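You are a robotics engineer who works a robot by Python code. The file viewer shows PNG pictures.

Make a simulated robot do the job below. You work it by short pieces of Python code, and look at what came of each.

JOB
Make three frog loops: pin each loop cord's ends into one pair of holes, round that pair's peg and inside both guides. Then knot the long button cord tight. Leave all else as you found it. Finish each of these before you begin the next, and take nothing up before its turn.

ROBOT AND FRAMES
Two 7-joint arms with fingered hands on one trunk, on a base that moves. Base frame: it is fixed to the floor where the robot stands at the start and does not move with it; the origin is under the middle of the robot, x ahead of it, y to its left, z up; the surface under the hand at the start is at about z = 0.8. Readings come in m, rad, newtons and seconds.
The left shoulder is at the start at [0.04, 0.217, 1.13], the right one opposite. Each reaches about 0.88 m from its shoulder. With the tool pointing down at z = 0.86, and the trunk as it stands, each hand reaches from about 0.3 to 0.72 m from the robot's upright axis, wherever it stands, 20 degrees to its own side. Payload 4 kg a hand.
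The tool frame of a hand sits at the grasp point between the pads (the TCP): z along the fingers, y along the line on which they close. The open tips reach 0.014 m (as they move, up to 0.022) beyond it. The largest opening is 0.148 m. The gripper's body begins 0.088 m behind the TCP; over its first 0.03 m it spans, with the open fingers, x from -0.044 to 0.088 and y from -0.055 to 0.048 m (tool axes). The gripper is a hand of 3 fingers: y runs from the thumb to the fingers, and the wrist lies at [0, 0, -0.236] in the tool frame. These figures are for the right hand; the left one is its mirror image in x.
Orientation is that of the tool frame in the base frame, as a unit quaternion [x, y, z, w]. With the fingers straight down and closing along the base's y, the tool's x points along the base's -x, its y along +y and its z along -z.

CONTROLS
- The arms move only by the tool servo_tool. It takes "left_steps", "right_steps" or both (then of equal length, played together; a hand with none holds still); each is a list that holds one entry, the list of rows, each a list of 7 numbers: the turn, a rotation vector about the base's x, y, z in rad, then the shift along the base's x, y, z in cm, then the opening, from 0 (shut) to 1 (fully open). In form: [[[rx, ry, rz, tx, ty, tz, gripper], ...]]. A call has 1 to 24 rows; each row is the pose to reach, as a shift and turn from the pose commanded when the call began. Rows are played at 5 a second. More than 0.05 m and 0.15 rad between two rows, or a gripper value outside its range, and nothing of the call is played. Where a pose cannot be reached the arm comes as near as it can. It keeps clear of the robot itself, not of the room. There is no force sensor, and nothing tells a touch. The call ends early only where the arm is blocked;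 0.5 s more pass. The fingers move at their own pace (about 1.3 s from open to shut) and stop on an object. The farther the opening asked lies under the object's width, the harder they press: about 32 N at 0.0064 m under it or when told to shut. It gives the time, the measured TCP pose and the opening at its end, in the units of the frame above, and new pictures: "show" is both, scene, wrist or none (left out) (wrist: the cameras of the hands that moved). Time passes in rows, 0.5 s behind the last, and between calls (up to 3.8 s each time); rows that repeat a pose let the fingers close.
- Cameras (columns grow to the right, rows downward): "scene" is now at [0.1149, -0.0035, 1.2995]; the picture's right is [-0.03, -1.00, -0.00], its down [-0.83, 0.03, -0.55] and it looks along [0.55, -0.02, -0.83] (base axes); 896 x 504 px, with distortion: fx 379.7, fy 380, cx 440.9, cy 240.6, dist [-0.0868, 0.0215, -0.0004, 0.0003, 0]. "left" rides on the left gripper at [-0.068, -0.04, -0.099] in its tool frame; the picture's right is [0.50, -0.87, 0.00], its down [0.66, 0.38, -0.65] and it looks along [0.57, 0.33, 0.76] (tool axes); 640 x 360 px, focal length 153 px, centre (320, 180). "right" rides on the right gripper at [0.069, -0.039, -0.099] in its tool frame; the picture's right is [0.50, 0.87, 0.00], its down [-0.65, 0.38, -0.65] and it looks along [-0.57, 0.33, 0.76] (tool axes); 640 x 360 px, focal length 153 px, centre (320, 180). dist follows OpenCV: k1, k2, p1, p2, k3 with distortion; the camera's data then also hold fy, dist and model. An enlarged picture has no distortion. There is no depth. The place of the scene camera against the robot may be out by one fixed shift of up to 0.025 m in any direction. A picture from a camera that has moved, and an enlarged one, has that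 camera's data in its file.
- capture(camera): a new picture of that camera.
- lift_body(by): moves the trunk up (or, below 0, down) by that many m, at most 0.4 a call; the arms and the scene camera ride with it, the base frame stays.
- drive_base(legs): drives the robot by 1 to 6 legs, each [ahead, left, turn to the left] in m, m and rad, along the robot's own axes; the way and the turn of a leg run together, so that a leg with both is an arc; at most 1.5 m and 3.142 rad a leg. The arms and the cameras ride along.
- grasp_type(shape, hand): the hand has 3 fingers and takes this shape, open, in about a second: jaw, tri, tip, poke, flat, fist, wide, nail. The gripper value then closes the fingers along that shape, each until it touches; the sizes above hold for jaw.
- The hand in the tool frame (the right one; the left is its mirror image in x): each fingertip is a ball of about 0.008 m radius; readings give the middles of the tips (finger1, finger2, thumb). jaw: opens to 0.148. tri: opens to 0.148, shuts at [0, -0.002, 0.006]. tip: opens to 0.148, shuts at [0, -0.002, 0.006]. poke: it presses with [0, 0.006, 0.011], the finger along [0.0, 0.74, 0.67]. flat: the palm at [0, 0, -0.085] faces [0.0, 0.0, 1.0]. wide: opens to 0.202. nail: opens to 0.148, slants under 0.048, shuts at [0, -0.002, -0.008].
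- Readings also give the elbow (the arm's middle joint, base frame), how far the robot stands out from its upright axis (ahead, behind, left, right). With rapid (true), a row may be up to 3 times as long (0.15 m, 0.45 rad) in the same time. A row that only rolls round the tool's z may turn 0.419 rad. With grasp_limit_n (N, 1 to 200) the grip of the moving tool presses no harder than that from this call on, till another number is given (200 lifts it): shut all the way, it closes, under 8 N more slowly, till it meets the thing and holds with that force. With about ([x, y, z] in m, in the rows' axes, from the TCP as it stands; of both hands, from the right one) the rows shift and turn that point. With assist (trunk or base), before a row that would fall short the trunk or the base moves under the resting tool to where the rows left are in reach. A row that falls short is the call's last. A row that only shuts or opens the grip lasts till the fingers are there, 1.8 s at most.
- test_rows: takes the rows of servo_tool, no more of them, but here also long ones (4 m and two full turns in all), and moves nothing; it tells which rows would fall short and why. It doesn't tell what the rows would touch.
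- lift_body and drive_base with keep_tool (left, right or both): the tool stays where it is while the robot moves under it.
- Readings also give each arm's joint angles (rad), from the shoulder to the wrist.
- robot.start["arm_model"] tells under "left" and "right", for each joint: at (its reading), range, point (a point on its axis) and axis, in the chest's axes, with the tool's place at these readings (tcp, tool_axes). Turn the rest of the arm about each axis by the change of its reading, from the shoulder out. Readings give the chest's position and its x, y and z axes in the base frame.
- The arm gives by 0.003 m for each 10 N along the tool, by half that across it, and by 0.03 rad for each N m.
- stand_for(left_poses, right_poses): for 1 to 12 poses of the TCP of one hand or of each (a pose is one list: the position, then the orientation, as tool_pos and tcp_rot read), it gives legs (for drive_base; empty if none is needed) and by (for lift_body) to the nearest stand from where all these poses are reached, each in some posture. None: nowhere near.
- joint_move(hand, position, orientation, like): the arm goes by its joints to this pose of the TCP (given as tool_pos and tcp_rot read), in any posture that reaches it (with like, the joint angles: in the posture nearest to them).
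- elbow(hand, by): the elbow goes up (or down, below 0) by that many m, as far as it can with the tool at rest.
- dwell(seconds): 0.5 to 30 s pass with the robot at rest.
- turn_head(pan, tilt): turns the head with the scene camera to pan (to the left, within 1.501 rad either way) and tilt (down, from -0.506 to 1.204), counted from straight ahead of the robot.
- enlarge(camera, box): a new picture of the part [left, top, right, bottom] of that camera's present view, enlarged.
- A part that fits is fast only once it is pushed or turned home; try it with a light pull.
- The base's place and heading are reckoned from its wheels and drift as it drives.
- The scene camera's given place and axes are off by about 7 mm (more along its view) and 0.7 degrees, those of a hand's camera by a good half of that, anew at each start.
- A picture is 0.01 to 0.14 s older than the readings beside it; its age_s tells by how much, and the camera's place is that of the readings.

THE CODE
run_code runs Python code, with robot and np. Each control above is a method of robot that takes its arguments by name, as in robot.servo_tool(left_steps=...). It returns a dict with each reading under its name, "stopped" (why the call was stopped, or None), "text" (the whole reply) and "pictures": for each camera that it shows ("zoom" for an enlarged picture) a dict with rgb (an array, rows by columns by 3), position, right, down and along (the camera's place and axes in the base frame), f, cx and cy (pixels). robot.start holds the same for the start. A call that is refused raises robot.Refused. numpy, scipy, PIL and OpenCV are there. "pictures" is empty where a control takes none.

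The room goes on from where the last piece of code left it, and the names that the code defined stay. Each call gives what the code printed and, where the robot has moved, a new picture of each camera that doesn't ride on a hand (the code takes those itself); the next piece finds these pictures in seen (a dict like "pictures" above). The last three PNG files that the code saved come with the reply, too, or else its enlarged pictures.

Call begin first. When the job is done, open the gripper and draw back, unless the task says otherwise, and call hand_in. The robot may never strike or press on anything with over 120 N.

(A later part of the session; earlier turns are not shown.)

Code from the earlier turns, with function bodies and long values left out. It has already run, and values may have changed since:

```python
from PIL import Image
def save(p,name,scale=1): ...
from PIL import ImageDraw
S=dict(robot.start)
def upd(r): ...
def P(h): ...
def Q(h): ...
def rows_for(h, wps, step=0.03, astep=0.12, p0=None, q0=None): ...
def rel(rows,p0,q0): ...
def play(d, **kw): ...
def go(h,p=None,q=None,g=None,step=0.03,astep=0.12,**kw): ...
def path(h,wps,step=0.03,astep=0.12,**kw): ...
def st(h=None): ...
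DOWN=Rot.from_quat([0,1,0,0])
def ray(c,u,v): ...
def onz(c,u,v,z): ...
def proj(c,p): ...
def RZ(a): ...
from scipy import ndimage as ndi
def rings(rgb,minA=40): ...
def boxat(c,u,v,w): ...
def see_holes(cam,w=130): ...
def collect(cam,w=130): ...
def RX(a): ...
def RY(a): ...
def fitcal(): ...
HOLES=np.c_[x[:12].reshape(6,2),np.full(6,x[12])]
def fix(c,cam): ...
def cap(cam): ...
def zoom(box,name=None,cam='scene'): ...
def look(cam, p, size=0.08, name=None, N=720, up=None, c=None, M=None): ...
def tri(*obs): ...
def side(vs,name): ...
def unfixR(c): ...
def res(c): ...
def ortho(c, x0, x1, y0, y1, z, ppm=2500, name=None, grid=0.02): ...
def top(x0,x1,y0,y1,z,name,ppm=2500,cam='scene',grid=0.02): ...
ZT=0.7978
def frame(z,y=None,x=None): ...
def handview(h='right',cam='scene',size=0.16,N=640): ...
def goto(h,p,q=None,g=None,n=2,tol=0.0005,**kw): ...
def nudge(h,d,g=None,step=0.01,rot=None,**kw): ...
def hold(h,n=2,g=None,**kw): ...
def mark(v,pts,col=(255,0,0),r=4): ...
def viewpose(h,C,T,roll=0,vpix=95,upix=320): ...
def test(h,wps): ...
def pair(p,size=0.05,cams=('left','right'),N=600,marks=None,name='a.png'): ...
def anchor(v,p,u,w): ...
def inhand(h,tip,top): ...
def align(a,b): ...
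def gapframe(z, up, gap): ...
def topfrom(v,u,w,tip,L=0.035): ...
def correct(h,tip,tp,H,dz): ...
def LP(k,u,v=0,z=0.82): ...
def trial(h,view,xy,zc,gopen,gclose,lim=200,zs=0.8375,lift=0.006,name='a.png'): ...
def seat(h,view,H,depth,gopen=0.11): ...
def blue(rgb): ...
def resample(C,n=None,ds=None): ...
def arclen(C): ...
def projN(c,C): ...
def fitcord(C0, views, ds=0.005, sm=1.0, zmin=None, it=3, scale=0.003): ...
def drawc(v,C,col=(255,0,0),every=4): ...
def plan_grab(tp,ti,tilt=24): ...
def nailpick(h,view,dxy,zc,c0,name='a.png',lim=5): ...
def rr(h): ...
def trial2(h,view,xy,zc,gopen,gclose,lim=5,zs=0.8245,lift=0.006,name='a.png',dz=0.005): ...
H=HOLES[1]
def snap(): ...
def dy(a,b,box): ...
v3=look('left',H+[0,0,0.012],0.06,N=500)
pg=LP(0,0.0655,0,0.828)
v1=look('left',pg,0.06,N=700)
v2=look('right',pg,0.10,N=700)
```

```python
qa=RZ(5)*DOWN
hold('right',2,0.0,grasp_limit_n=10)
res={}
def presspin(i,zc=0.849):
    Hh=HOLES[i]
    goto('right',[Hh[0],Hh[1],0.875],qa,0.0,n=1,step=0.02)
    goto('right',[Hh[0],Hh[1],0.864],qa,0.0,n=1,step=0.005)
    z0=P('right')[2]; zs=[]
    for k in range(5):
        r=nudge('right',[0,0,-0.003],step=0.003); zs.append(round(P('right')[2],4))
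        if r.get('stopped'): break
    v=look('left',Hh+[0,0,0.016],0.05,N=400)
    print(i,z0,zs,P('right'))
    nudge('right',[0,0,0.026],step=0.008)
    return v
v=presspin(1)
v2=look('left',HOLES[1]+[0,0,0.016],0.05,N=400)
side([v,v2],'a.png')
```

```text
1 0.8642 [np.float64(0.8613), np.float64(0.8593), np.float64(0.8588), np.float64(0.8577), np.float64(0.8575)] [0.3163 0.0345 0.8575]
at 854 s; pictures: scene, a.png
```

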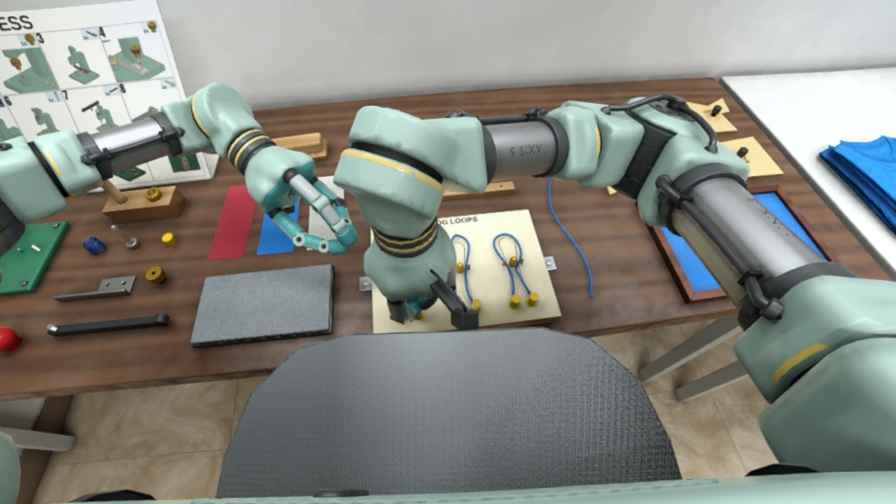

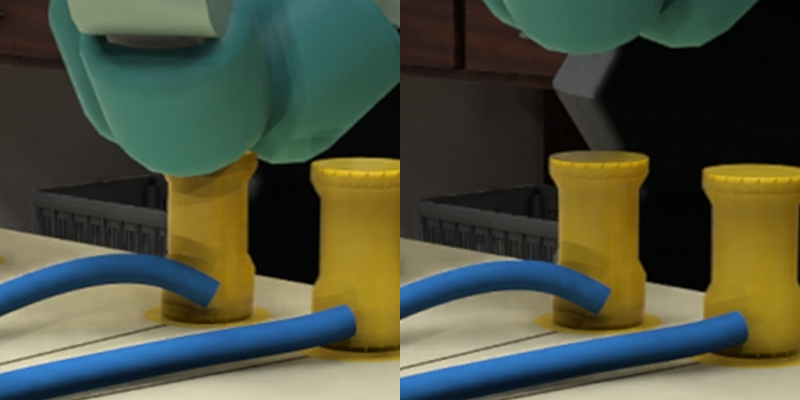

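```python
vs=[]
for i in [0,2,3,4,5]:
    vs.append(presspin(i))
side(vs,'a.png')
nudge('right',[0,0,0.04],step=0.02)
```

```text
0 0.8647 [np.float64(0.8605), np.float64(0.8586), np.float64(0.858), np.float64(0.8587), np.float64(0.8583)] [0.3139 0.0597 0.8583]
2 0.8625 [np.float64(0.8612), np.float64(0.8597), np.float64(0.8595), np.float64(0.8585), np.float64(0.8582)] [ 0.3212 -0.0199  0.8582]
3 0.8639 [np.float64(0.8603), np.float64(0.8596), np.float64(0.8583), np.float64(0.858), np.float64(0.8577)] [ 0.3216 -0.0455  0.8577]
4 0.8635 [np.float64(0.8608), np.float64(0.8588), np.float64(0.8581), np.float64(0.8578), np.float64(0.8576)] [ 0.3282 -0.0974  0.8576]
5 0.8626 [np.float64(0.8594), np.float64(0.8589), np.float64(0.8585), np.float64(0.857), np.float64(0.8568)] [ 0.3305 -0.1245  0.8568]
at 893 s; pictures: scene, a.png
```

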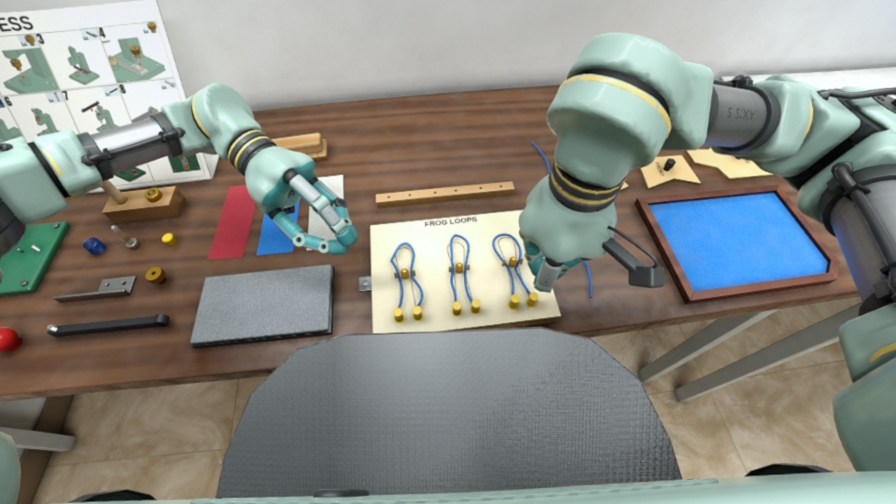

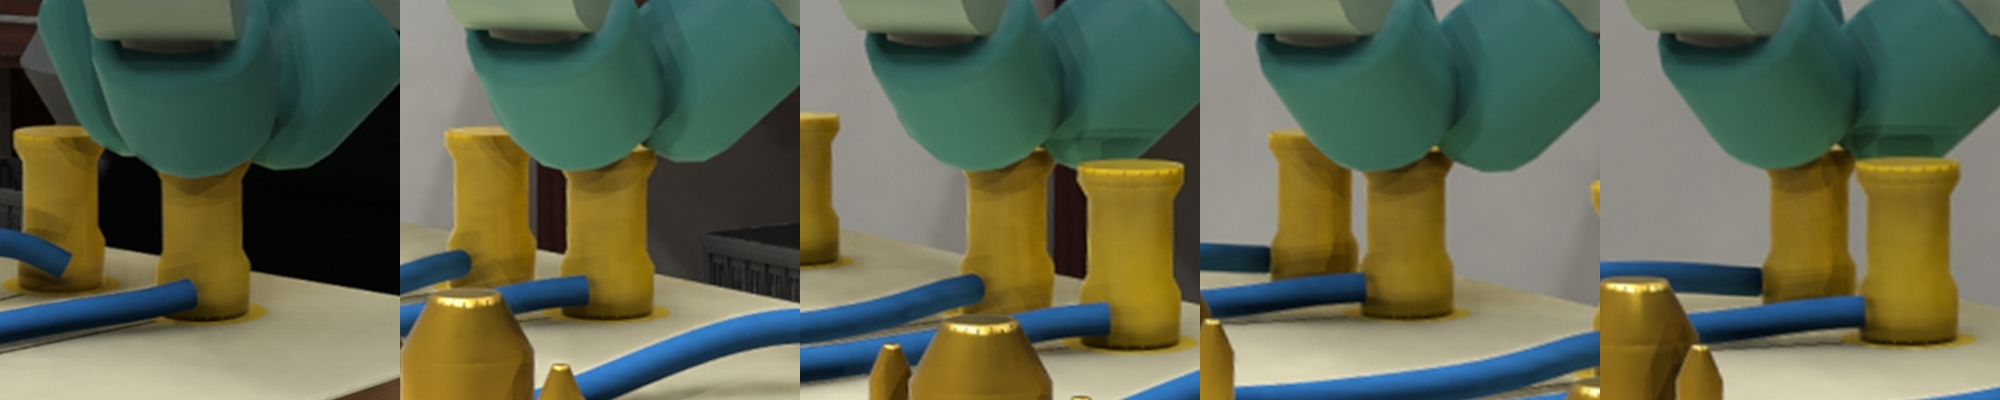

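```python
nudge('left',[0,0.03,0.06],step=0.02)
print(test('left',[([0.42,0.24,0.99],RZ(30)*DOWN,0.0)]) )
r=robot.test_rows(right_steps=[rel(rows_for('right',[([0.38,-0.40,1.0],RZ(20)*DOWN,0.0)],step=0.05),P('right'),Q('right'))]); print(r['text'][:400])
st()
```

```text
every row is in reach
left fingertips at the last pose, as now bent (base frame): [[0.426, 0.245, 0.983], [0.415, 0.239, 0.982], [0.425, 0.233, 0.983]]
every row is in reach
right fingertips at the last pose, as now bent (base frame): [[0.374, -0.398, 0.993], [0.384, -0.395, 0.994], [0.383, -0.406, 0.993]]
left [0.3885 0.1575 0.9734] [-0.5318  0.6318 -0.101  -0.5548] w 0.0 j [1.438, 0.876, -1.616, 1.566, -1.03, 1.826, -0.192] el [0.295, 0.4765, 1.1076]
right [ 0.3288 -0.1265  0.9132] [-0.043   0.9991 -0.003  -0.001 ] w 0.0 j [1.351, 0.583, -1.264, 2.407, -2.417, 2.325, 2.423] el [0.3555, -0.3964, 1.0799]
t 894.8
at 895 s; pictures: scene
```

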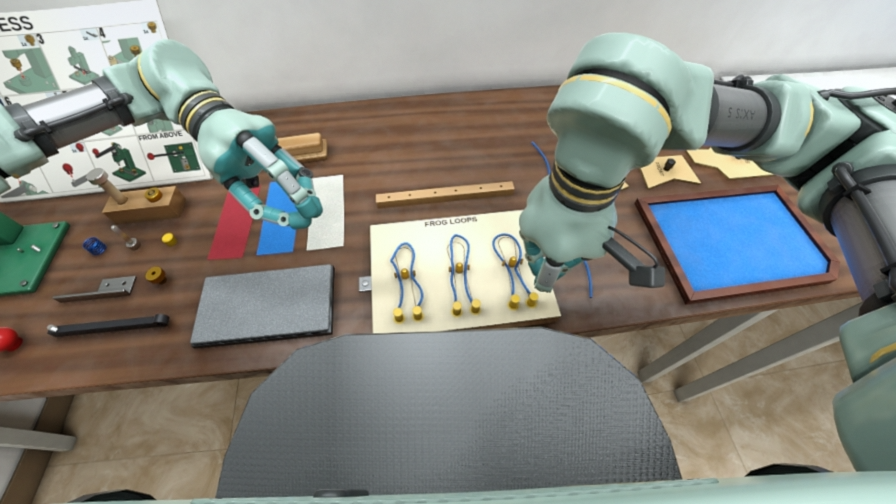

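```python
play({'left':rows_for('left',[([0.42,0.24,0.99],RZ(30)*DOWN,0.0)],0.03,0.12),
      'right':rows_for('right',[([0.33,-0.2,0.97],RZ(10)*DOWN,0.0),([0.38,-0.42,0.99],RZ(20)*DOWN,0.0)],0.03,0.12)})
st()
top(0.29,0.50,-0.18,0.12,0.823,'a.png',ppm=3500)
top(0.28,0.78,-0.45,0.0,0.80,'b.png',ppm=2000)
```

```text
left [0.4231 0.238  0.9897] [-0.259   0.9659 -0.002  -0.001 ] w 0.0 j [1.951, 0.888, -1.785, 2.066, -1.908, 1.85, -0.483] el [0.2785, 0.4829, 1.2303]
right [ 0.3787 -0.4175  0.989 ] [-0.174   0.9848  0.001   0.    ] w 0.0 j [1.625, 1.346, -1.342, 2.021, -2.265, 2.285, 1.084] el [0.1511, -0.5655, 1.1527]
t 898.8
at 899 s; pictures: scene, a.png, b.png
```

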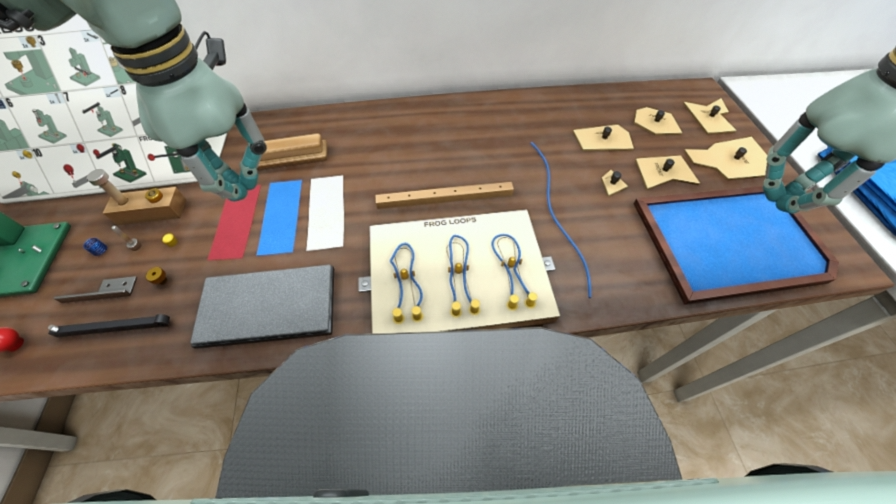

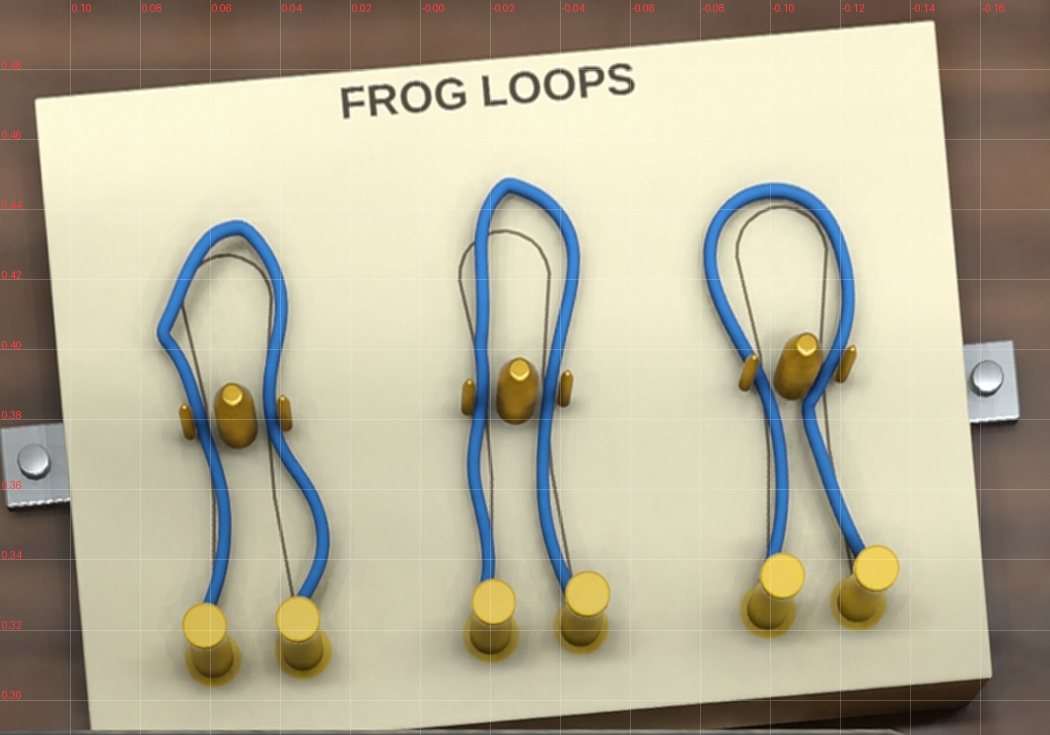

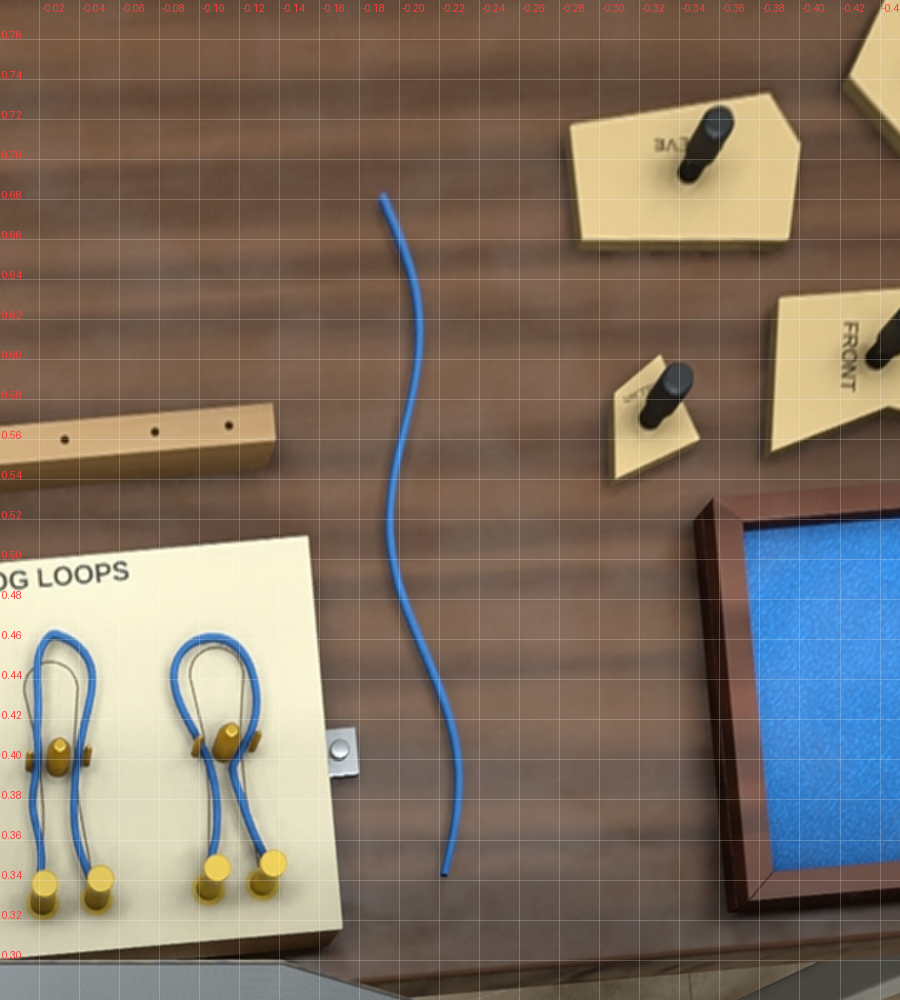

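```python
print(S['stands out'],S['head pan, tilt'],S['robot x, y, heading'],S['trunk travel left (down, up)'])
HP0=list(S['head pan, tilt'])
r=upd(robot.turn_head(pan=-1.3,tilt=1.1)); save(r['pictures']['scene'],'a.png')
r=upd(robot.turn_head(pan=-1.5,tilt=0.6)); save(r['pictures']['scene'],'b.png')
save(cap('right'),'c.png',1.5)
r=upd(robot.turn_head(pan=HP0[0],tilt=HP0[1]))
```

```text
[0.531, 0.276, 0.55, 0.636] [-0.03, 0.983] [-0.0009, -0.0002, -0.0] [-0.311, 0.194]
at 904 s; pictures: scene, a.png, b.png, c.png
```

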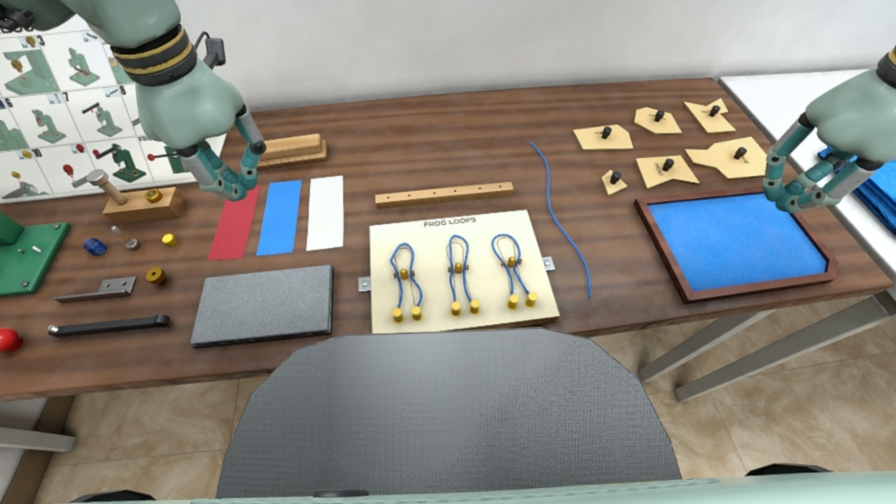

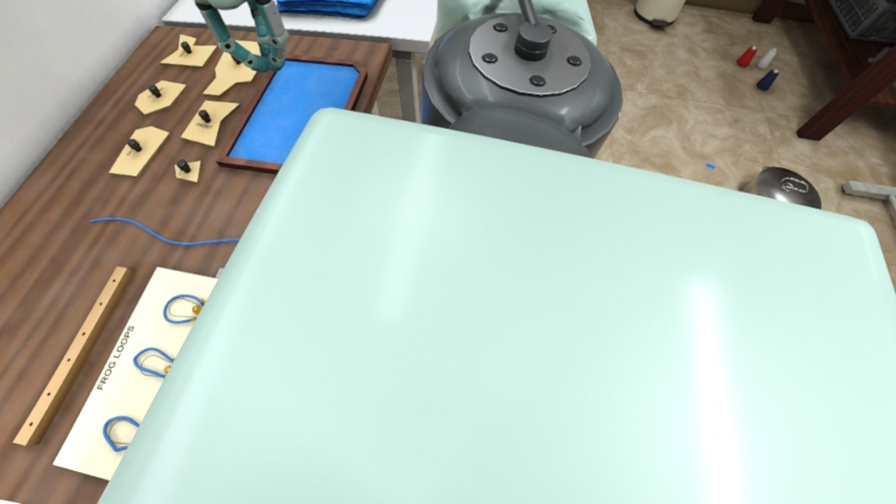

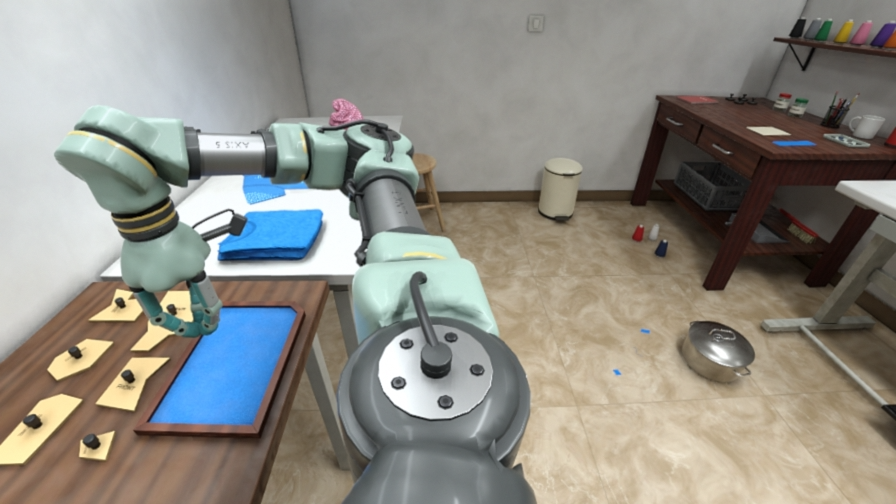

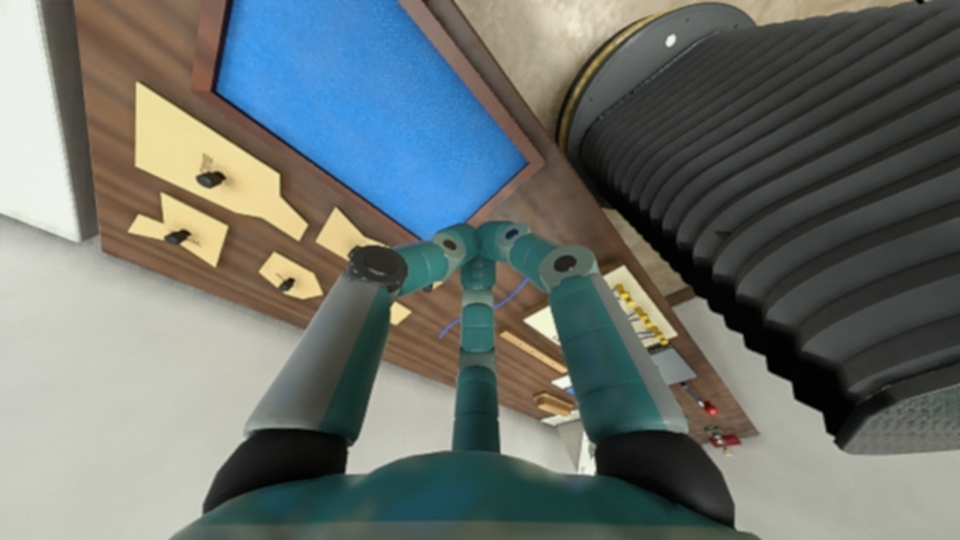

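```python
r=upd(robot.drive_base(legs=[[0.0,-0.25,0.0]])); print(r['text'][:300]); print(S['robot x, y, heading']); st()
top(0.28,0.74,-0.42,-0.06,0.80,'b.png',ppm=2200)
```

```text
time: 906.4
left_tool_pos: [0.4211, -0.0147, 0.9899]
left_tcp_rot: [-0.261, 0.965, -0.002, -0.001]
left_grip_width: 0.0
left_shape: jaw
left_fingertips: [[-0.0068, 0.004, 0.0061], [0.0063, 0.0042, 0.0073], [0.0003, -0.0062, 0.0056]]
left_joint angles: [1.951, 0.888, -1.785, 2.066, -1.908, 1.848, -0.
[-0.002, -0.2504, 0.001]
left [ 0.4211 -0.0147  0.9899] [-0.2611  0.9653 -0.002  -0.001 ] w 0.0 j [1.951, 0.888, -1.785, 2.066, -1.908, 1.848, -0.483] el [0.2789, 0.2305, 1.2301]
right [ 0.3805 -0.6714  0.989 ] [-0.1749  0.9846  0.002   0.    ] w 0.0 j [1.625, 1.346, -1.342, 2.019, -2.265, 2.286, 1.082] el [0.1516, -0.8186, 1.1572]
t 906.4
at 906 s; pictures: scene, b.png
```

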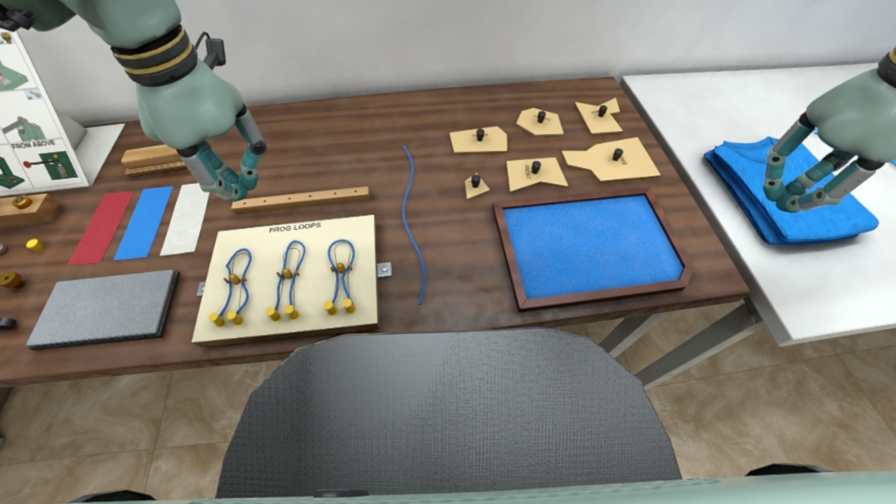

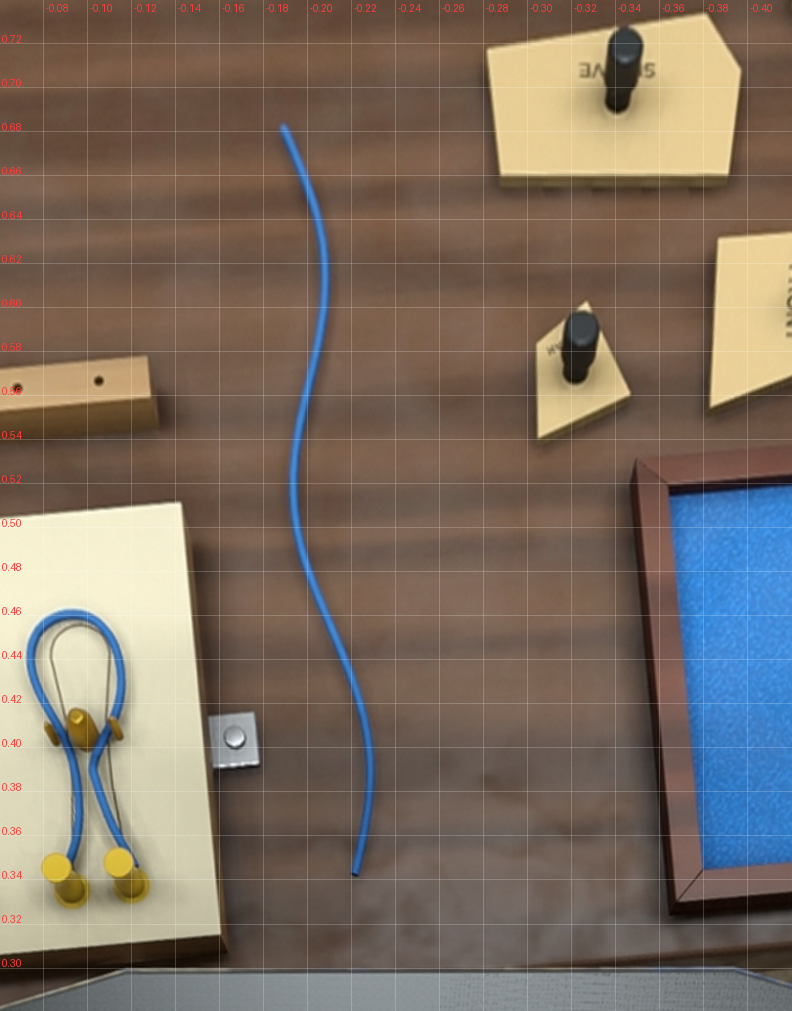

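```python
print(ZT)
import os; print(os.cpu_count())
import shutil; print(shutil.which('gcc'),shutil.which('cc'))
```

```text
0.7978
2
None None
at 906 s; pictures: none, as the robot has not moved
```

```python
def topv(x0,x1,y0,y1,z=0.800,ppm=3000,cam='scene',grid=0.02,name=None):
    c=cap(cam); cs=np.array([proj(c,[a,b,z]) for a in(x0,x1) for b in(y0,y1)]); Hh,W=c['rgb'].shape[:2]
    lo=np.clip(cs.min(0)-2,0,[W-8,Hh-8]); hi=np.clip(cs.max(0)+2,lo+8,[W,Hh])
    zz=zoom([lo[0],lo[1],hi[0],hi[1]],None,cam)
    return dict(raw=ortho(zz,x0,x1,y0,y1,z,ppm,None,0),rgb=ortho(zz,x0,x1,y0,y1,z,ppm,name,grid),x1=x1,y1=y1,ppm=ppm,z=z,view=zz)
def t2p(t,X): X=np.atleast_2d(X); return np.c_[(t['y1']-X[:,1])*t['ppm'],(t['x1']-X[:,0])*t['ppm']]
def trace(t,p0,ang,ds=0.002,maxturn=22,L=0.40):
    m=blue(t['raw']); f=ndi.gaussian_filter(m.astype(float),t['ppm']*0.0009)
    val=lambda X: ndi.map_coordinates(f,t2p(t,X)[:,::-1].T,order=1)
    p=np.array(p0[:2],float); a=np.radians(ang)
    n=np.array([-np.sin(a),np.cos(a)]); o=np.linspace(-0.005,0.005,41); w=val(p+o[:,None]*n); p=p+n*o[np.argmax(w)]
    while val(p-0.0003*np.array([np.cos(a),np.sin(a)]))[0]>0.45: p=p-0.0003*np.array([np.cos(a),np.sin(a)])
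    C=[p]
    for i in range(int(L/ds)):
        best=None
        for da in np.radians(np.arange(-maxturn,maxturn+.1,1.5)):
            d=np.array([np.cos(a+da),np.sin(a+da)]); sc=val(p+np.linspace(0.001,0.007,7)[:,None]*d).mean()-0.25*da**2
            if best is None or sc>best[0]: best=(sc,a+da,d)
        a=best[1]; q=p+ds*best[2]
        if val(q)[0]<0.3 and val(p+0.006*best[2])[0]<0.3: break
        p=q; C.append(p)
    return np.array(C)
def drawt(t,Cs,name,cols=((255,0,0),(0,255,0),(255,255,0),(255,0,255)),lab=0.05):
    im=Image.fromarray(t['rgb']); d=ImageDraw.Draw(im)
    for C,col in zip(Cs,cols):
        uv=t2p(t,C); s=arclen(C); k=0
        for (u,w),si in zip(uv,s):
            d.ellipse([u-1,w-1,u+1,w+1],fill=col)
            if lab and si>=k*lab: d.text((u+8,w-5),'%d'%round(si*1000),fill=col); k+=1
    im.save(name)
t=topv(0.32,0.70,-0.32,-0.14,ppm=2600)
C0=trace(t,[0.346,-0.222],-10); print(arclen(C0)[-1],C0[[0,-1]]); print(resample(C0,n=15))
drawt(t,[C0],'a.png')
```

```text
0.35000000000000026 [[ 0.3428 -0.2212]
 [ 0.6822 -0.1888]]
[[ 0.3428 -0.2212]
 [ 0.3673 -0.2261]
 [ 0.3922 -0.228 ]
 [ 0.4169 -0.2242]
 [ 0.4405 -0.2162]
 [ 0.4636 -0.2065]
 [ 0.487  -0.1979]
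 [ 0.5116 -0.1934]
 [ 0.5365 -0.1944]
 [ 0.561  -0.1992]
 [ 0.5854 -0.2046]
 [ 0.6102 -0.2075]
 [ 0.6351 -0.2053]
 [ 0.659  -0.1981]
 [ 0.6822 -0.1888]]
at 906 s; pictures: a.png
```

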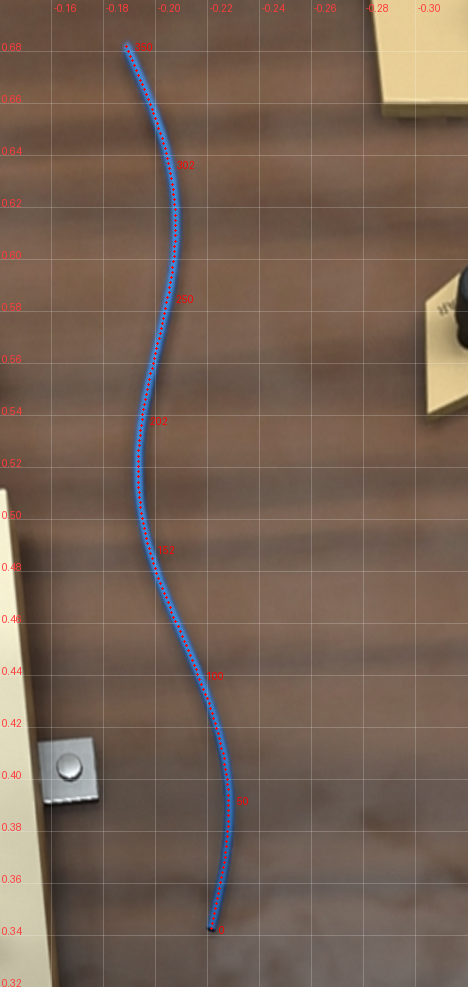

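```python
import time, copy
from scipy.linalg import cho_factor, cho_solve
class Rod:
    # mm, weight per length 1, table at z=0 (axis at z=2)
    def __init__(s,X,L=18.,mu=0.8,muc=0.6,l=5.):
        X=resample(np.array(X,float),ds=l); s.X=X; n=s.n=len(X); s.l=arclen(X)[-1]/(n-1); s.mu=mu; s.muc=muc
        D2=np.diff(np.eye(n),2,axis=0); s.Kb=L**3/s.l**3*D2.T@D2; s.KB=np.kron(s.Kb,np.eye(3))
        s.m=np.full(n,s.l); s.m[[0,-1]]/=2; s.anch=X[:,:2].copy(); s.ks=4e3; s.kg=200.; s.kc=300.; s.c=0.03; s.eps=0.04
        s.I,s.J=np.triu_indices(n-1,4); s.grips={}; s.dX=np.zeros_like(X)
    def contacts(s,X,I,J):
        a=X[I]; u=X[I+1]-a; b=X[J]; v=X[J+1]-b; w=a-b
        A=(u*u).sum(1);B=(u*v).sum(1);C=(v*v).sum(1);D=(u*w).sum(1);E=(v*w).sum(1)
        p=np.clip((B*E-C*D)/(A*C-B*B+1e-3),0,1); q=np.clip((B*p+E)/C,0,1); p=np.clip((B*q-D)/A,0,1)
        r=w+p[:,None]*u-q[:,None]*v; d=np.linalg.norm(r,axis=1)
        return np.c_[I,I+1,J,J+1],np.c_[1-p,p,q-1,-q],r/(d[:,None]+1e-9),d
    def step(s,its=14):
        X0=s.X.copy(); n=s.n; X=X0+0.8*s.dX; X[:,2]=np.maximum(X[:,2],1.9); eps=s.eps
        mid=(X0[1:]+X0[:-1])/2; k=np.linalg.norm(mid[s.I]-mid[s.J],axis=1)<12; I,J=s.I[k],s.J[k]
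        Ng=s.mu*s.kg*np.maximum(2-X0[:,2],0)
        ci,cw,cn,cd=s.contacts(X0,I,J); k=cd<4; ci,cw,cn,Nc=ci[k],cw[k],cn[k],s.muc*s.kc*(4-cd[k])
        hub=lambda r: np.where(r<eps,r*r/(2*eps),r-eps/2)
        gi=[];gt=[]
        for (i,p,tt) in s.grips.values():
            gi+= [i,i+1]; gt+=[p-tt*s.l/2,p+tt*s.l/2]
        gi=np.array(gi,int); gt=np.array(gt).reshape(-1,3); kp=3e3
        def E(X,hess=False):
            e=np.diff(X,axis=0); le=np.linalg.norm(e,axis=1); KX=s.Kb@X; pen=np.maximum(2-X[:,2],0); u=X[:,:2]-s.anch; ru=np.linalg.norm(u,axis=1)+1e-12
            xi,xw,xn,xd=s.contacts(X,I,J); xp=np.maximum(4-xd,0)
            w=((X-X0)[ci]*cw[:,:,None]).sum(1); w-=cn*(w*cn).sum(1)[:,None]; rw=np.linalg.norm(w,axis=1)+1e-12
            val=s.ks/2*((le-s.l)**2).sum()+(X*KX).sum()/2+s.m@X[:,2]+s.kg/2*pen@pen+Ng@hub(ru)+s.kc/2*xp@xp+Nc@hub(rw)+s.c/2*((X-X0)**2).sum()+kp/2*((X[gi]-gt)**2).sum()
            if not hess: return val
            g=KX+s.c*(X-X0); g[:,2]+=s.m-s.kg*pen; t=e/le[:,None]; T=s.ks*(le-s.l); f=t*T[:,None]; g[:-1]-=f; g[1:]+=f
            Hs=s.KB.copy().reshape(n,3,n,3); tt=t[:,:,None]*t[:,None,:]; Ke=s.ks*tt+(np.clip(T,0,600)/le)[:,None,None]*(np.eye(3)-tt); a=np.arange(n-1)
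            Hs[a,:,a,:]+=Ke; Hs[a+1,:,a+1,:]+=Ke; Hs[a,:,a+1,:]-=Ke; Hs[a+1,:,a,:]-=Ke
            Dg=np.tile(np.eye(3)*s.c,(n,1,1)); Dg[:,2,2]+=s.kg*(X[:,2]<2.0); wf=Ng/np.maximum(ru,eps); g[:,:2]+=wf[:,None]*u; uh=u/ru[:,None]
            Dg[:,:2,:2]+=wf[:,None,None]*(np.eye(2)-0.6*(ru>eps)[:,None,None]*uh[:,:,None]*uh[:,None,:])
            g[gi]+=kp*(X[gi]-gt); Dg[gi]+=kp*np.eye(3); a=np.arange(n); Hs[a,:,a,:]+=Dg; Hm=Hs.reshape(3*n,3*n)
            def add(idx,wt,gv,K):
                ii=(idx[:,None]*3+np.arange(3)).ravel(); g[idx]+=wt[:,None]*gv; Hm[np.ix_(ii,ii)]+=np.kron(np.outer(wt,wt),K)
            for k in np.nonzero(xp>0)[0]: add(xi[k],xw[k],-s.kc*xp[k]*xn[k],s.kc*np.outer(xn[k],xn[k]))
            for k in range(len(ci)): q=Nc[k]/max(rw[k],eps); add(ci[k],cw[k],q*w[k],q*(np.eye(3)-np.outer(cn[k],cn[k])))
            return val,g,Hm
        for it in range(its):
            v,g,Hm=E(X,True); d=-cho_solve(cho_factor(Hm,check_finite=False),g.ravel(),check_finite=False).reshape(n,3); mx=np.abs(d).max(); al=min(1,1.2/mx)
            for ls in range(7):
                if E(X+al*d)<v: break
                al*=0.4
            X=X+al*d
            if mx<0.01: break
        u=X[:,:2]-s.anch; ru=np.linalg.norm(u,axis=1)+1e-12; s.anch=X[:,:2]-u*np.minimum(1,eps/ru)[:,None]; s.anch[X[:,2]>2]=X[X[:,2]>2,:2]
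        s.dX=np.clip(X-X0,-2,2); s.X=X
    def grab(s,h,sg):
        i=min(int(sg/s.l),s.n-2); t=s.X[i+1]-s.X[i]; s.grips[h]=(i,(s.X[i]+s.X[i+1])/2,t/np.linalg.norm(t)); return s.grips[h][1].copy(),np.degrees(np.arctan2(t[1],t[0]))
    def move(s,h,p,yaw=None,pitch=None,step=2.):
        i,p0,t0=s.grips[h]; p=np.array(p,float); y0=np.degrees(np.arctan2(t0[1],t0[0])); h0=np.degrees(np.arcsin(t0[2]))
        dy=0 if yaw is None else (yaw-y0+180)%360-180; dh=0 if pitch is None else pitch-h0
        n=int(max(1,np.ceil(max(np.linalg.norm(p-p0)/step,abs(dy)/5,abs(dh)/5))))
        for k in range(1,n+1):
            a=np.radians(y0+dy*k/n); b=np.radians(h0+dh*k/n); s.grips[h]=(i,p0+(p-p0)*k/n,np.array([np.cos(a)*np.cos(b),np.sin(a)*np.cos(b),np.sin(b)])); s.step()
    def free(s,h,n=12):
        del s.grips[h]; s.dX*=0
        for k in range(n): s.step()
def plotrod(Xs,name,cx=440,cy=-255,half=100,sc=2.0,extra=None,cols=4):
    ims=[]
    for j,X in enumerate(Xs):
        W=int(2*half*sc); im=Image.new('RGB',(W,W),(250,250,250)); d=ImageDraw.Draw(im); f=lambda p:((cy+half-p[1])*sc,(cx+half-p[0])*sc)
        for k in range(-half,half+1,20): d.line([f((cx+k,cy-half)),f((cx+k,cy+half))],fill=(220,220,220)); d.line([f((cx-half,cy+k)),f((cx+half,cy+k))],fill=(220,220,220))
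        if extra is not None:
            for p in extra: u=f(p); d.ellipse([u[0]-1,u[1]-1,u[0]+1,u[1]+1],fill=(255,0,0))
        Y=resample(X,ds=1.)
        for i in np.argsort(Y[:,2],kind='stable'):
            u=f(Y[i]); hh=min(1,(Y[i,2]-2)/8); r=2*sc; d.ellipse([u[0]-r,u[1]-r,u[0]+r,u[1]+r],fill=(int(255*max(hh,0)),int(60+150*i/len(Y)),int(255*(1-max(hh,0)))))
        d.text((3,3),str(j),fill=(0,0,0)); d.rectangle([0,0,W-1,W-1],outline=(0,0,0)); ims.append(np.array(im))
    while len(ims)%cols and len(ims)>cols: ims.append(ims[0]*0)
    Image.fromarray(np.vstack([np.hstack(ims[i:i+cols]) for i in range(0,len(ims),cols)])).save(name)
X0=np.c_[C0*1000,np.full(len(C0),1.975)]
r_=Rod(X0); t0=time.time()
for k in range(5): r_.step()
p,a=r_.grab('r',175); r_.move('r',p+[0,0,10])
print(time.time()-t0, np.round(r_.X[24:48,2],1))
```

```text
0.2581522464752197 [ 2.   2.   2.3  2.7  3.4  4.2  5.3  6.6  8.1  9.5 10.9 12.  12.  10.9  9.5  8.   6.6  5.3  4.2  3.3  2.7  2.3  2.   2. ]
at 906 s; pictures: none, as the robot has not moved
```

```python
def curve(segs,p0=(345,-235),a0=0,sg=-1):
    k=np.concatenate([np.full(int(round(l)),0 if R==0 else sg/R) for l,R in segs]); k=ndi.gaussian_filter1d(k,4,mode='nearest')
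    a=np.radians(a0)+np.r_[0,np.cumsum(k)]; am=(a[1:]+a[:-1])/2
    XY=np.array(p0)+np.r_[[[0,0]],np.cumsum(np.c_[np.cos(am),np.sin(am)],0)]
    z=np.full(len(XY),1.975)
    D=np.linalg.norm(XY[:,None]-XY[None],axis=2); ii=np.arange(len(XY)); D[ii[:,None]-ii[None]<40]=99
    dm=D.min(1); near=(dm<1.0).astype(float)
    if near.any(): z+=4.3*np.exp(-(ndi.distance_transform_edt(near==0)/20)**2)
    return np.c_[XY,z],np.degrees(a)
Xd,ad=curve([(100,0),(85,27),(10,0),(55,35),(17,0),(63,23),(20,0)]); print(len(Xd),ad[-1],Xd[-1])
Xd,ad=curve([(105,0),(85,27),(10,0),(55,35),(17,0),(58,22),(20,0)]); print(len(Xd),ad[-1],Xd[-1])
out=[]
for mu in (0.5,1.0):
    r_=Rod(Xd,mu=mu,muc=mu*0.8); t0=time.time()
    for k in range(25): r_.step()
    out.append(r_.X.copy())
    p,a=r_.grab('r',120); r_.move('r',p+[0,0,9]); r_.move('r',p+[-5,20,9],a+15); out.append(r_.X.copy())
    r_.move('r',p+[-12,38,9],a+20); out.append(r_.X.copy()); r_.move('r',p+[-12,38,1]); r_.free('r'); out.append(r_.X.copy()); print(time.time()-t0)
plotrod(out,'a.png',cx=420,cy=-245,half=90,extra=Xd[::4])
```

```text
351 -427.3524405688218 [ 452.5426 -246.6931    4.975 ]
351 -421.46433674534353 [ 456.5073 -244.107     5.4868]
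0.5942139625549316
0.556877851486206
at 906 s; pictures: a.png
```

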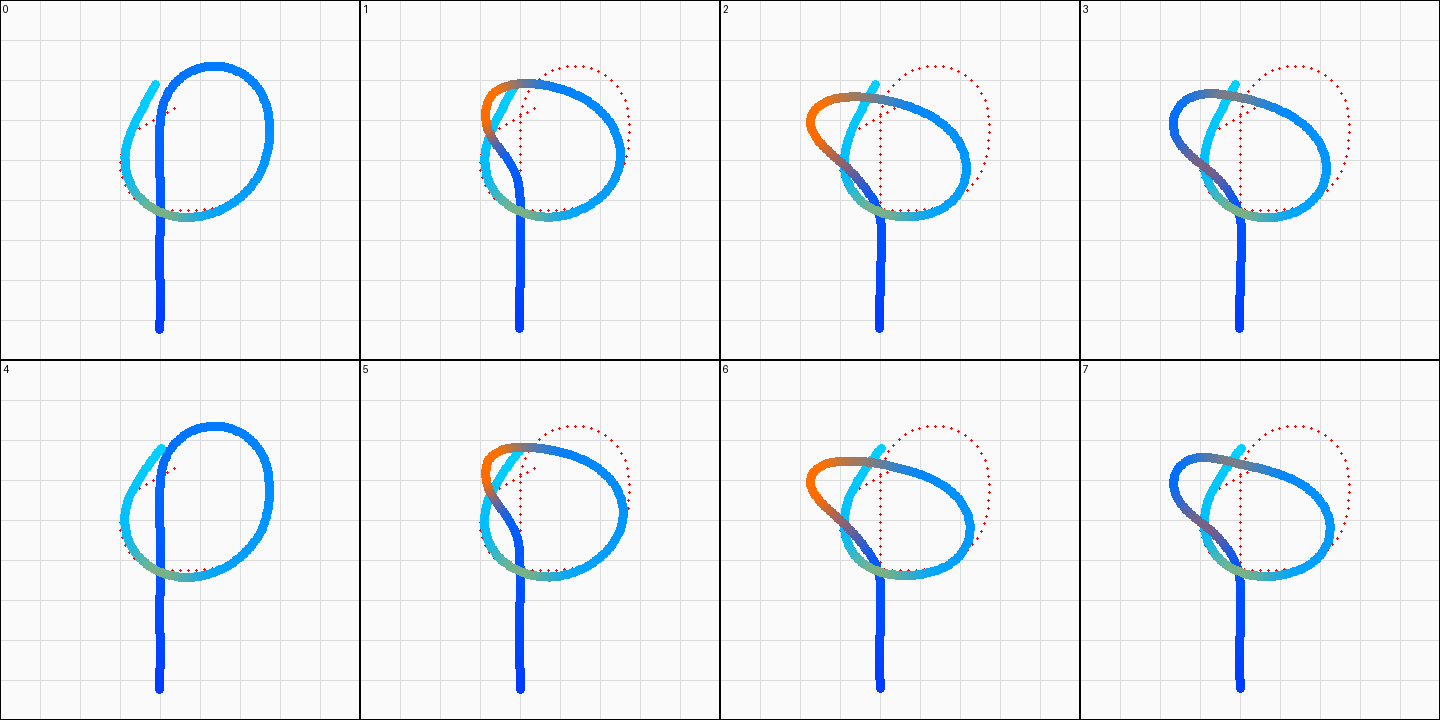

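```python
am=robot.start['arm_model']
for h in ('left','right'):
    print(h,[j['range'] for j in am[h]['joints']] if 'joints' in am[h] else am[h].keys())
print(S["left joints allow a turn about the tool's z of"],S["right joints allow a turn about the tool's z of"])
for p in ([0.675,-0.193,0.80],[0.43,-0.23,0.80]):
  for a in (-60,-45,-30,250,270,290,310):
    wps=[([0.45,-0.45,0.95],RZ(20)*DOWN,0)]
    for aa in np.linspace(20,a,max(2,int(abs(a-20)/80)+2))[1:]: wps.append(([p[0],p[1]-0.05,0.9],RZ(aa)*DOWN,0))
    wps.append((p,RZ(a)*DOWN,0))
    try: print(p,a,test('right',wps).split('\n')[0][:230])
    except Exception as e: print(p,a,e)
```

```text
left dict_keys(['at', 'range', 'point', 'axis', 'slides', 'tcp', 'tool_axes'])
right dict_keys(['at', 'range', 'point', 'axis', 'slides', 'tcp', 'tool_axes'])
[2.443, -4.014] [2.269, -4.189]
[0.675, -0.193, 0.8] -60 right hand would fall short: row 4, 5, 6, 7 (row 4: the arm is stretched; short by 0.033 m and 0.07 rad; no clear posture reaches the last pose from here; it does with the base 0.2 m ahead and 0.0 to the left; it does with the too
[0.675, -0.193, 0.8] -45 right hand would fall short: row 5, 6 (row 5: the arm is stretched; short by 0.033 m and 0.122 rad; no clear posture reaches the last pose from here; it does with the base 0.2 m ahead and 0.0 to the left; it does with the tool tur
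[0.675, -0.193, 0.8] -30 right hand would fall short: row 4, 5 (row 4: the arm is stretched; short by 0.033 m and 0.087 rad; no clear posture reaches the last pose from here; it does with the base 0.2 m ahead and 0.0 to the left; it does with the tool tur
[0.675, -0.193, 0.8] 250 right hand would fall short: row 5, 6, 7, 8, 9, 10, 11, 12 (row 5: the arm is stretched; short by 0.031 m and 0.122 rad; no clear posture reaches the last pose from here; it does with the base 0.2 m ahead and 0.0 to the left; it d
[0.675, -0.193, 0.8] 270 right hand would fall short: row 5, 6, 7, 8, 9, 10, 11, 12, 13, 14, 15 (row 5: the arm is stretched; short by 0.031 m and 0.105 rad; no clear posture reaches the last pose from here; it does with the base 0.2 m ahead and 0.0 to th
[0.675, -0.193, 0.8] 290 right hand would fall short: row 5, 6, 7, 8, 9, 10, 11, 12, 13, 14, 15 (row 5: the arm is stretched; short by 0.031 m and 0.122 rad; no clear posture reaches the last pose from here; it does with the base 0.2 m ahead and 0.0 to th
[0.675, -0.193, 0.8] 310 right hand would fall short: row 5, 6, 7, 8, 9, 10, 11, 12, 13, 14, 15 (row 5: the arm is stretched; short by 0.032 m and 0.122 rad; no clear posture reaches the last pose from here; it does with the base 0.2 m ahead and 0.0 to th
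[0.43, -0.23, 0.8] -60 right hand would fall short: row 6, 7 (row 6: joint 5, 7 at its end (1 is at the shoulder); short by 0.001 m and 0.052 rad; another posture of the arm reaches the last pose; with assist the robot looks for a place from which the r
[0.43, -0.23, 0.8] -45 every row is in reach
[0.43, -0.23, 0.8] -30 every row is in reach
[0.43, -0.23, 0.8] 250 right hand would fall short: row 10, 11, 12 (row 10: joint 5, 7 at its end (1 is at the shoulder); short by 0.003 m and 1.361 rad; another posture of the arm reaches the last pose; with assist the robot looks for a place from whic
[0.43, -0.23, 0.8] 270 right hand would fall short: row 11, 12, 13, 14, 15 (row 11: joint 5, 7 at its end (1 is at the shoulder); short by 0.002 m and 1.658 rad; another posture of the arm reaches the last pose; with assist the robot looks for a place f
[0.43, -0.23, 0.8] 290 right hand would fall short: row 11, 12, 13, 14, 15 (row 11: joint 5, 7 at its end (1 is at the shoulder); short by 0.001 m and 1.396 rad; another posture of the arm reaches the last pose; with assist the robot looks for a place f
[0.43, -0.23, 0.8] 310 right hand would fall short: row 10, 11, 12, 13, 14, 15 (row 10: joint 5, 7 at its end (1 is at the shoulder); short by 0.001 m and 1.571 rad; another posture of the arm reaches the last pose; with assist the robot looks for a pla
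at 906 s; pictures: scene
```

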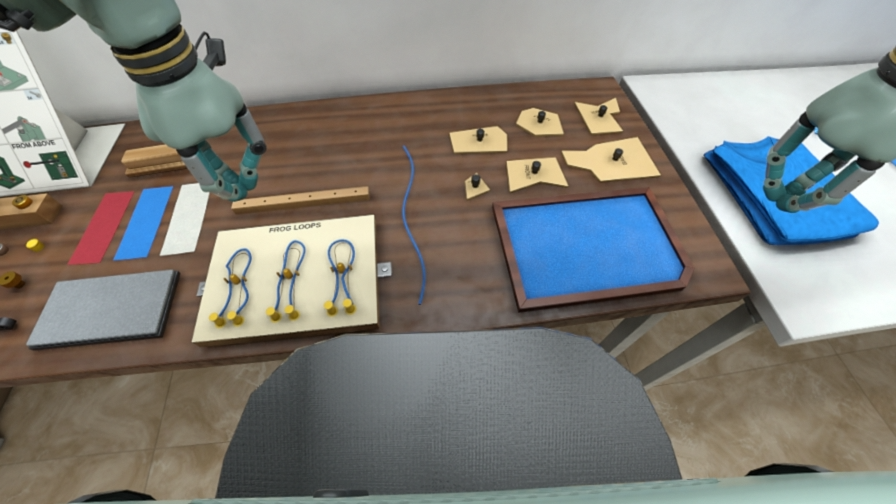

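```python
print(np.round(am['right']['range'],2)); 
Xs=np.c_[np.linspace(0,350,71),np.zeros(71),np.full(71,1.975)]
r_=Rod(Xs,mu=0.0,muc=0); r_.c=0.005; p,a=r_.grab('r',337); tab=[]
for hgt in [3,6,10,15,20,30,40,60,80,110,150,200,250,280]:
    r_.move('r',[p[0],0,2+hgt],step=3)
    for k in range(6): r_.step()
    i=np.nonzero(r_.X[:,2]>2.08)[0]; i=i[i>2][0]; tab.append((337.5-i*r_.l,p[0]-r_.X[i,0],hgt))
tab=np.array(tab); print(np.round(tab,1))
```

```text
[[-1.15  2.97]
 [-0.4   2.57]
 [-2.57  2.57]
 [ 0.03  2.51]
 [-2.86  2.86]
 [-2.86  2.86]
 [-3.    3.  ]]
[[ 22.5  22.3   3. ]
 [ 32.5  31.9   6. ]
 [ 37.5  35.9  10. ]
 [ 42.5  39.3  15. ]
 [ 47.5  42.2  20. ]
 [ 52.5  41.6  30. ]
 [ 62.5  44.3  40. ]
 [ 77.5  40.7  60. ]
 [ 97.5  39.9  80. ]
 [127.5  38.6 110. ]
 [167.5  37.8 150. ]
 [212.5  32.3 200. ]
 [262.5  32.3 250. ]
 [292.5  32.5 280. ]]
at 906 s; pictures: none, as the robot has not moved
```

```python
LS=np.r_[0,12,tab[:,0],340]; DD=np.r_[0,12,22.3,31.9,35.9,39,41,42,42,41,40,38.5,37,34,33,32.5,32]; HH=np.r_[0,0.5,tab[:,2],327.5]
Xd,ad=curve([(108,0),(86,27.5),(14,0),(110,36),(32,70)],p0=(535,-256),a0=180,sg=-1); print(Xd[-1],ad[-1])
SG=337.5
sc=np.r_[np.arange(40,300,5.),np.arange(300,326,5.)]
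ip=lambda s_,A: np.array([np.interp(s_,np.arange(len(A)),A[:,i]) for i in range(A.shape[1])]).T
def handpath(corr):
    ls=SG-sc; d=np.interp(ls,LS,DD); z=np.interp(ls,LS,HH)+2
    xy=ip(sc+d,Xd)[:,:2]+corr
    z=z+np.interp(sc,[240,275,300,325],[0,3,3,0.5])
    yaw=np.interp(np.minimum(sc+d+10,SG),np.arange(len(ad)),ad)
    return np.c_[xy,z,yaw]
def dragphase(mu,L=18):
    r_=Rod(X0[::-1],mu=mu,muc=0.8*mu,L=L)
    for k in range(3): r_.step()
    p,a=r_.grab('r',SG)
    for w in DRAG: r_.move('r',w[:3],w[3],step=3)
    return r_
DRAG=[(355,-226,30,170),(375,-262,120,180),(385,-262,230,180),(395,-257,280,180),(430,-256,300,180),(455,-256,300,180)]
t0=time.time(); R0={}
for mu in (0.5,0.8,1.1):
    R0[mu]=dragphase(mu); print(mu,R0[mu].X[[0,4,8,12]].round(1).tolist(),time.time()-t0)
```

```text
[ 413.2679 -268.31      1.9752] -200.44232240901573
0.5 [[506.4, -228.7, 2.0], [487.3, -234.5, 2.0], [470.3, -242.7, 7.4], [461.2, -248.9, 23.7]] 1.365506887435913
0.8 [[515.2, -227.6, 2.0], [496.0, -233.3, 2.0], [478.9, -241.1, 7.9], [469.0, -246.8, 24.0]] 2.69376277923584
1.1 [[520.9, -227.1, 2.0], [501.7, -232.8, 2.0], [484.6, -240.1, 8.4], [474.3, -245.5, 24.4]] 4.030959367752075
at 906 s; pictures: none, as the robot has not moved
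```

```python
def testu(h,rows):
    # rows: absolute (p,q,g) with unwrapped rotation
    p0,q0=P(h),Q(h); out=[]; prev=np.zeros(3)
    for p,q,g in rows:
        rv=(q*q0.inv()).as_rotvec(); n=np.linalg.norm(rv)
        if n>1e-6:
            c=[rv*(n+2*np.pi*k)/n for k in(-1,0,1)]; rv=min(c,key=lambda v:np.linalg.norm(v-prev))
        prev=rv; out.append(list(map(float,rv))+list(map(float,(np.array(p)-p0)*100))+[float(g)])
    return robot.test_rows(**{h+'_steps':[out]})['text']
pV,qV=viewpose('left',[0.53,0.02,0.90],[0.41,-0.24,0.81]); print(pV)
print(test('left',[(pV+[0,0,0.04],qV,0),(pV,qV,0)]))
yaws=lambda a:RZ(a)*DOWN
rows=[([0.42,-0.42,0.95],yaws(40),0),([0.42,-0.30,0.93],yaws(120),0),([0.42,-0.27,0.92],yaws(200),0),([0.38,-0.24,0.90],yaws(289),0),([0.355,-0.224,0.85],yaws(289),0),([0.355,-0.224,0.797],yaws(289),0),
([0.375,-0.262,0.93],yaws(299),0),([0.39,-0.262,1.08],yaws(299),0),([0.45,-0.256,1.08],yaws(299),0),([0.41,-0.24,1.0],yaws(230),0),([0.43,-0.21,0.95],yaws(140),0),([0.47,-0.24,0.88],yaws(40),0),([0.44,-0.275,0.82],yaws(-35),0),([0.43,-0.275,0.80],yaws(-50),0)]
print(testu('right',rows))
```

```text
[ 0.476  -0.0959  0.9234]
every row is in reach
left fingertips at the last pose, as now bent (base frame): [[0.468, -0.094, 0.917], [0.472, -0.103, 0.926], [0.479, -0.1, 0.918]]
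every row is in reach
right fingertips at the last pose, as now bent (base frame): [[0.428, -0.267, 0.793], [0.436, -0.275, 0.794], [0.425, -0.278, 0.793]]
at 906 s; pictures: scene
```

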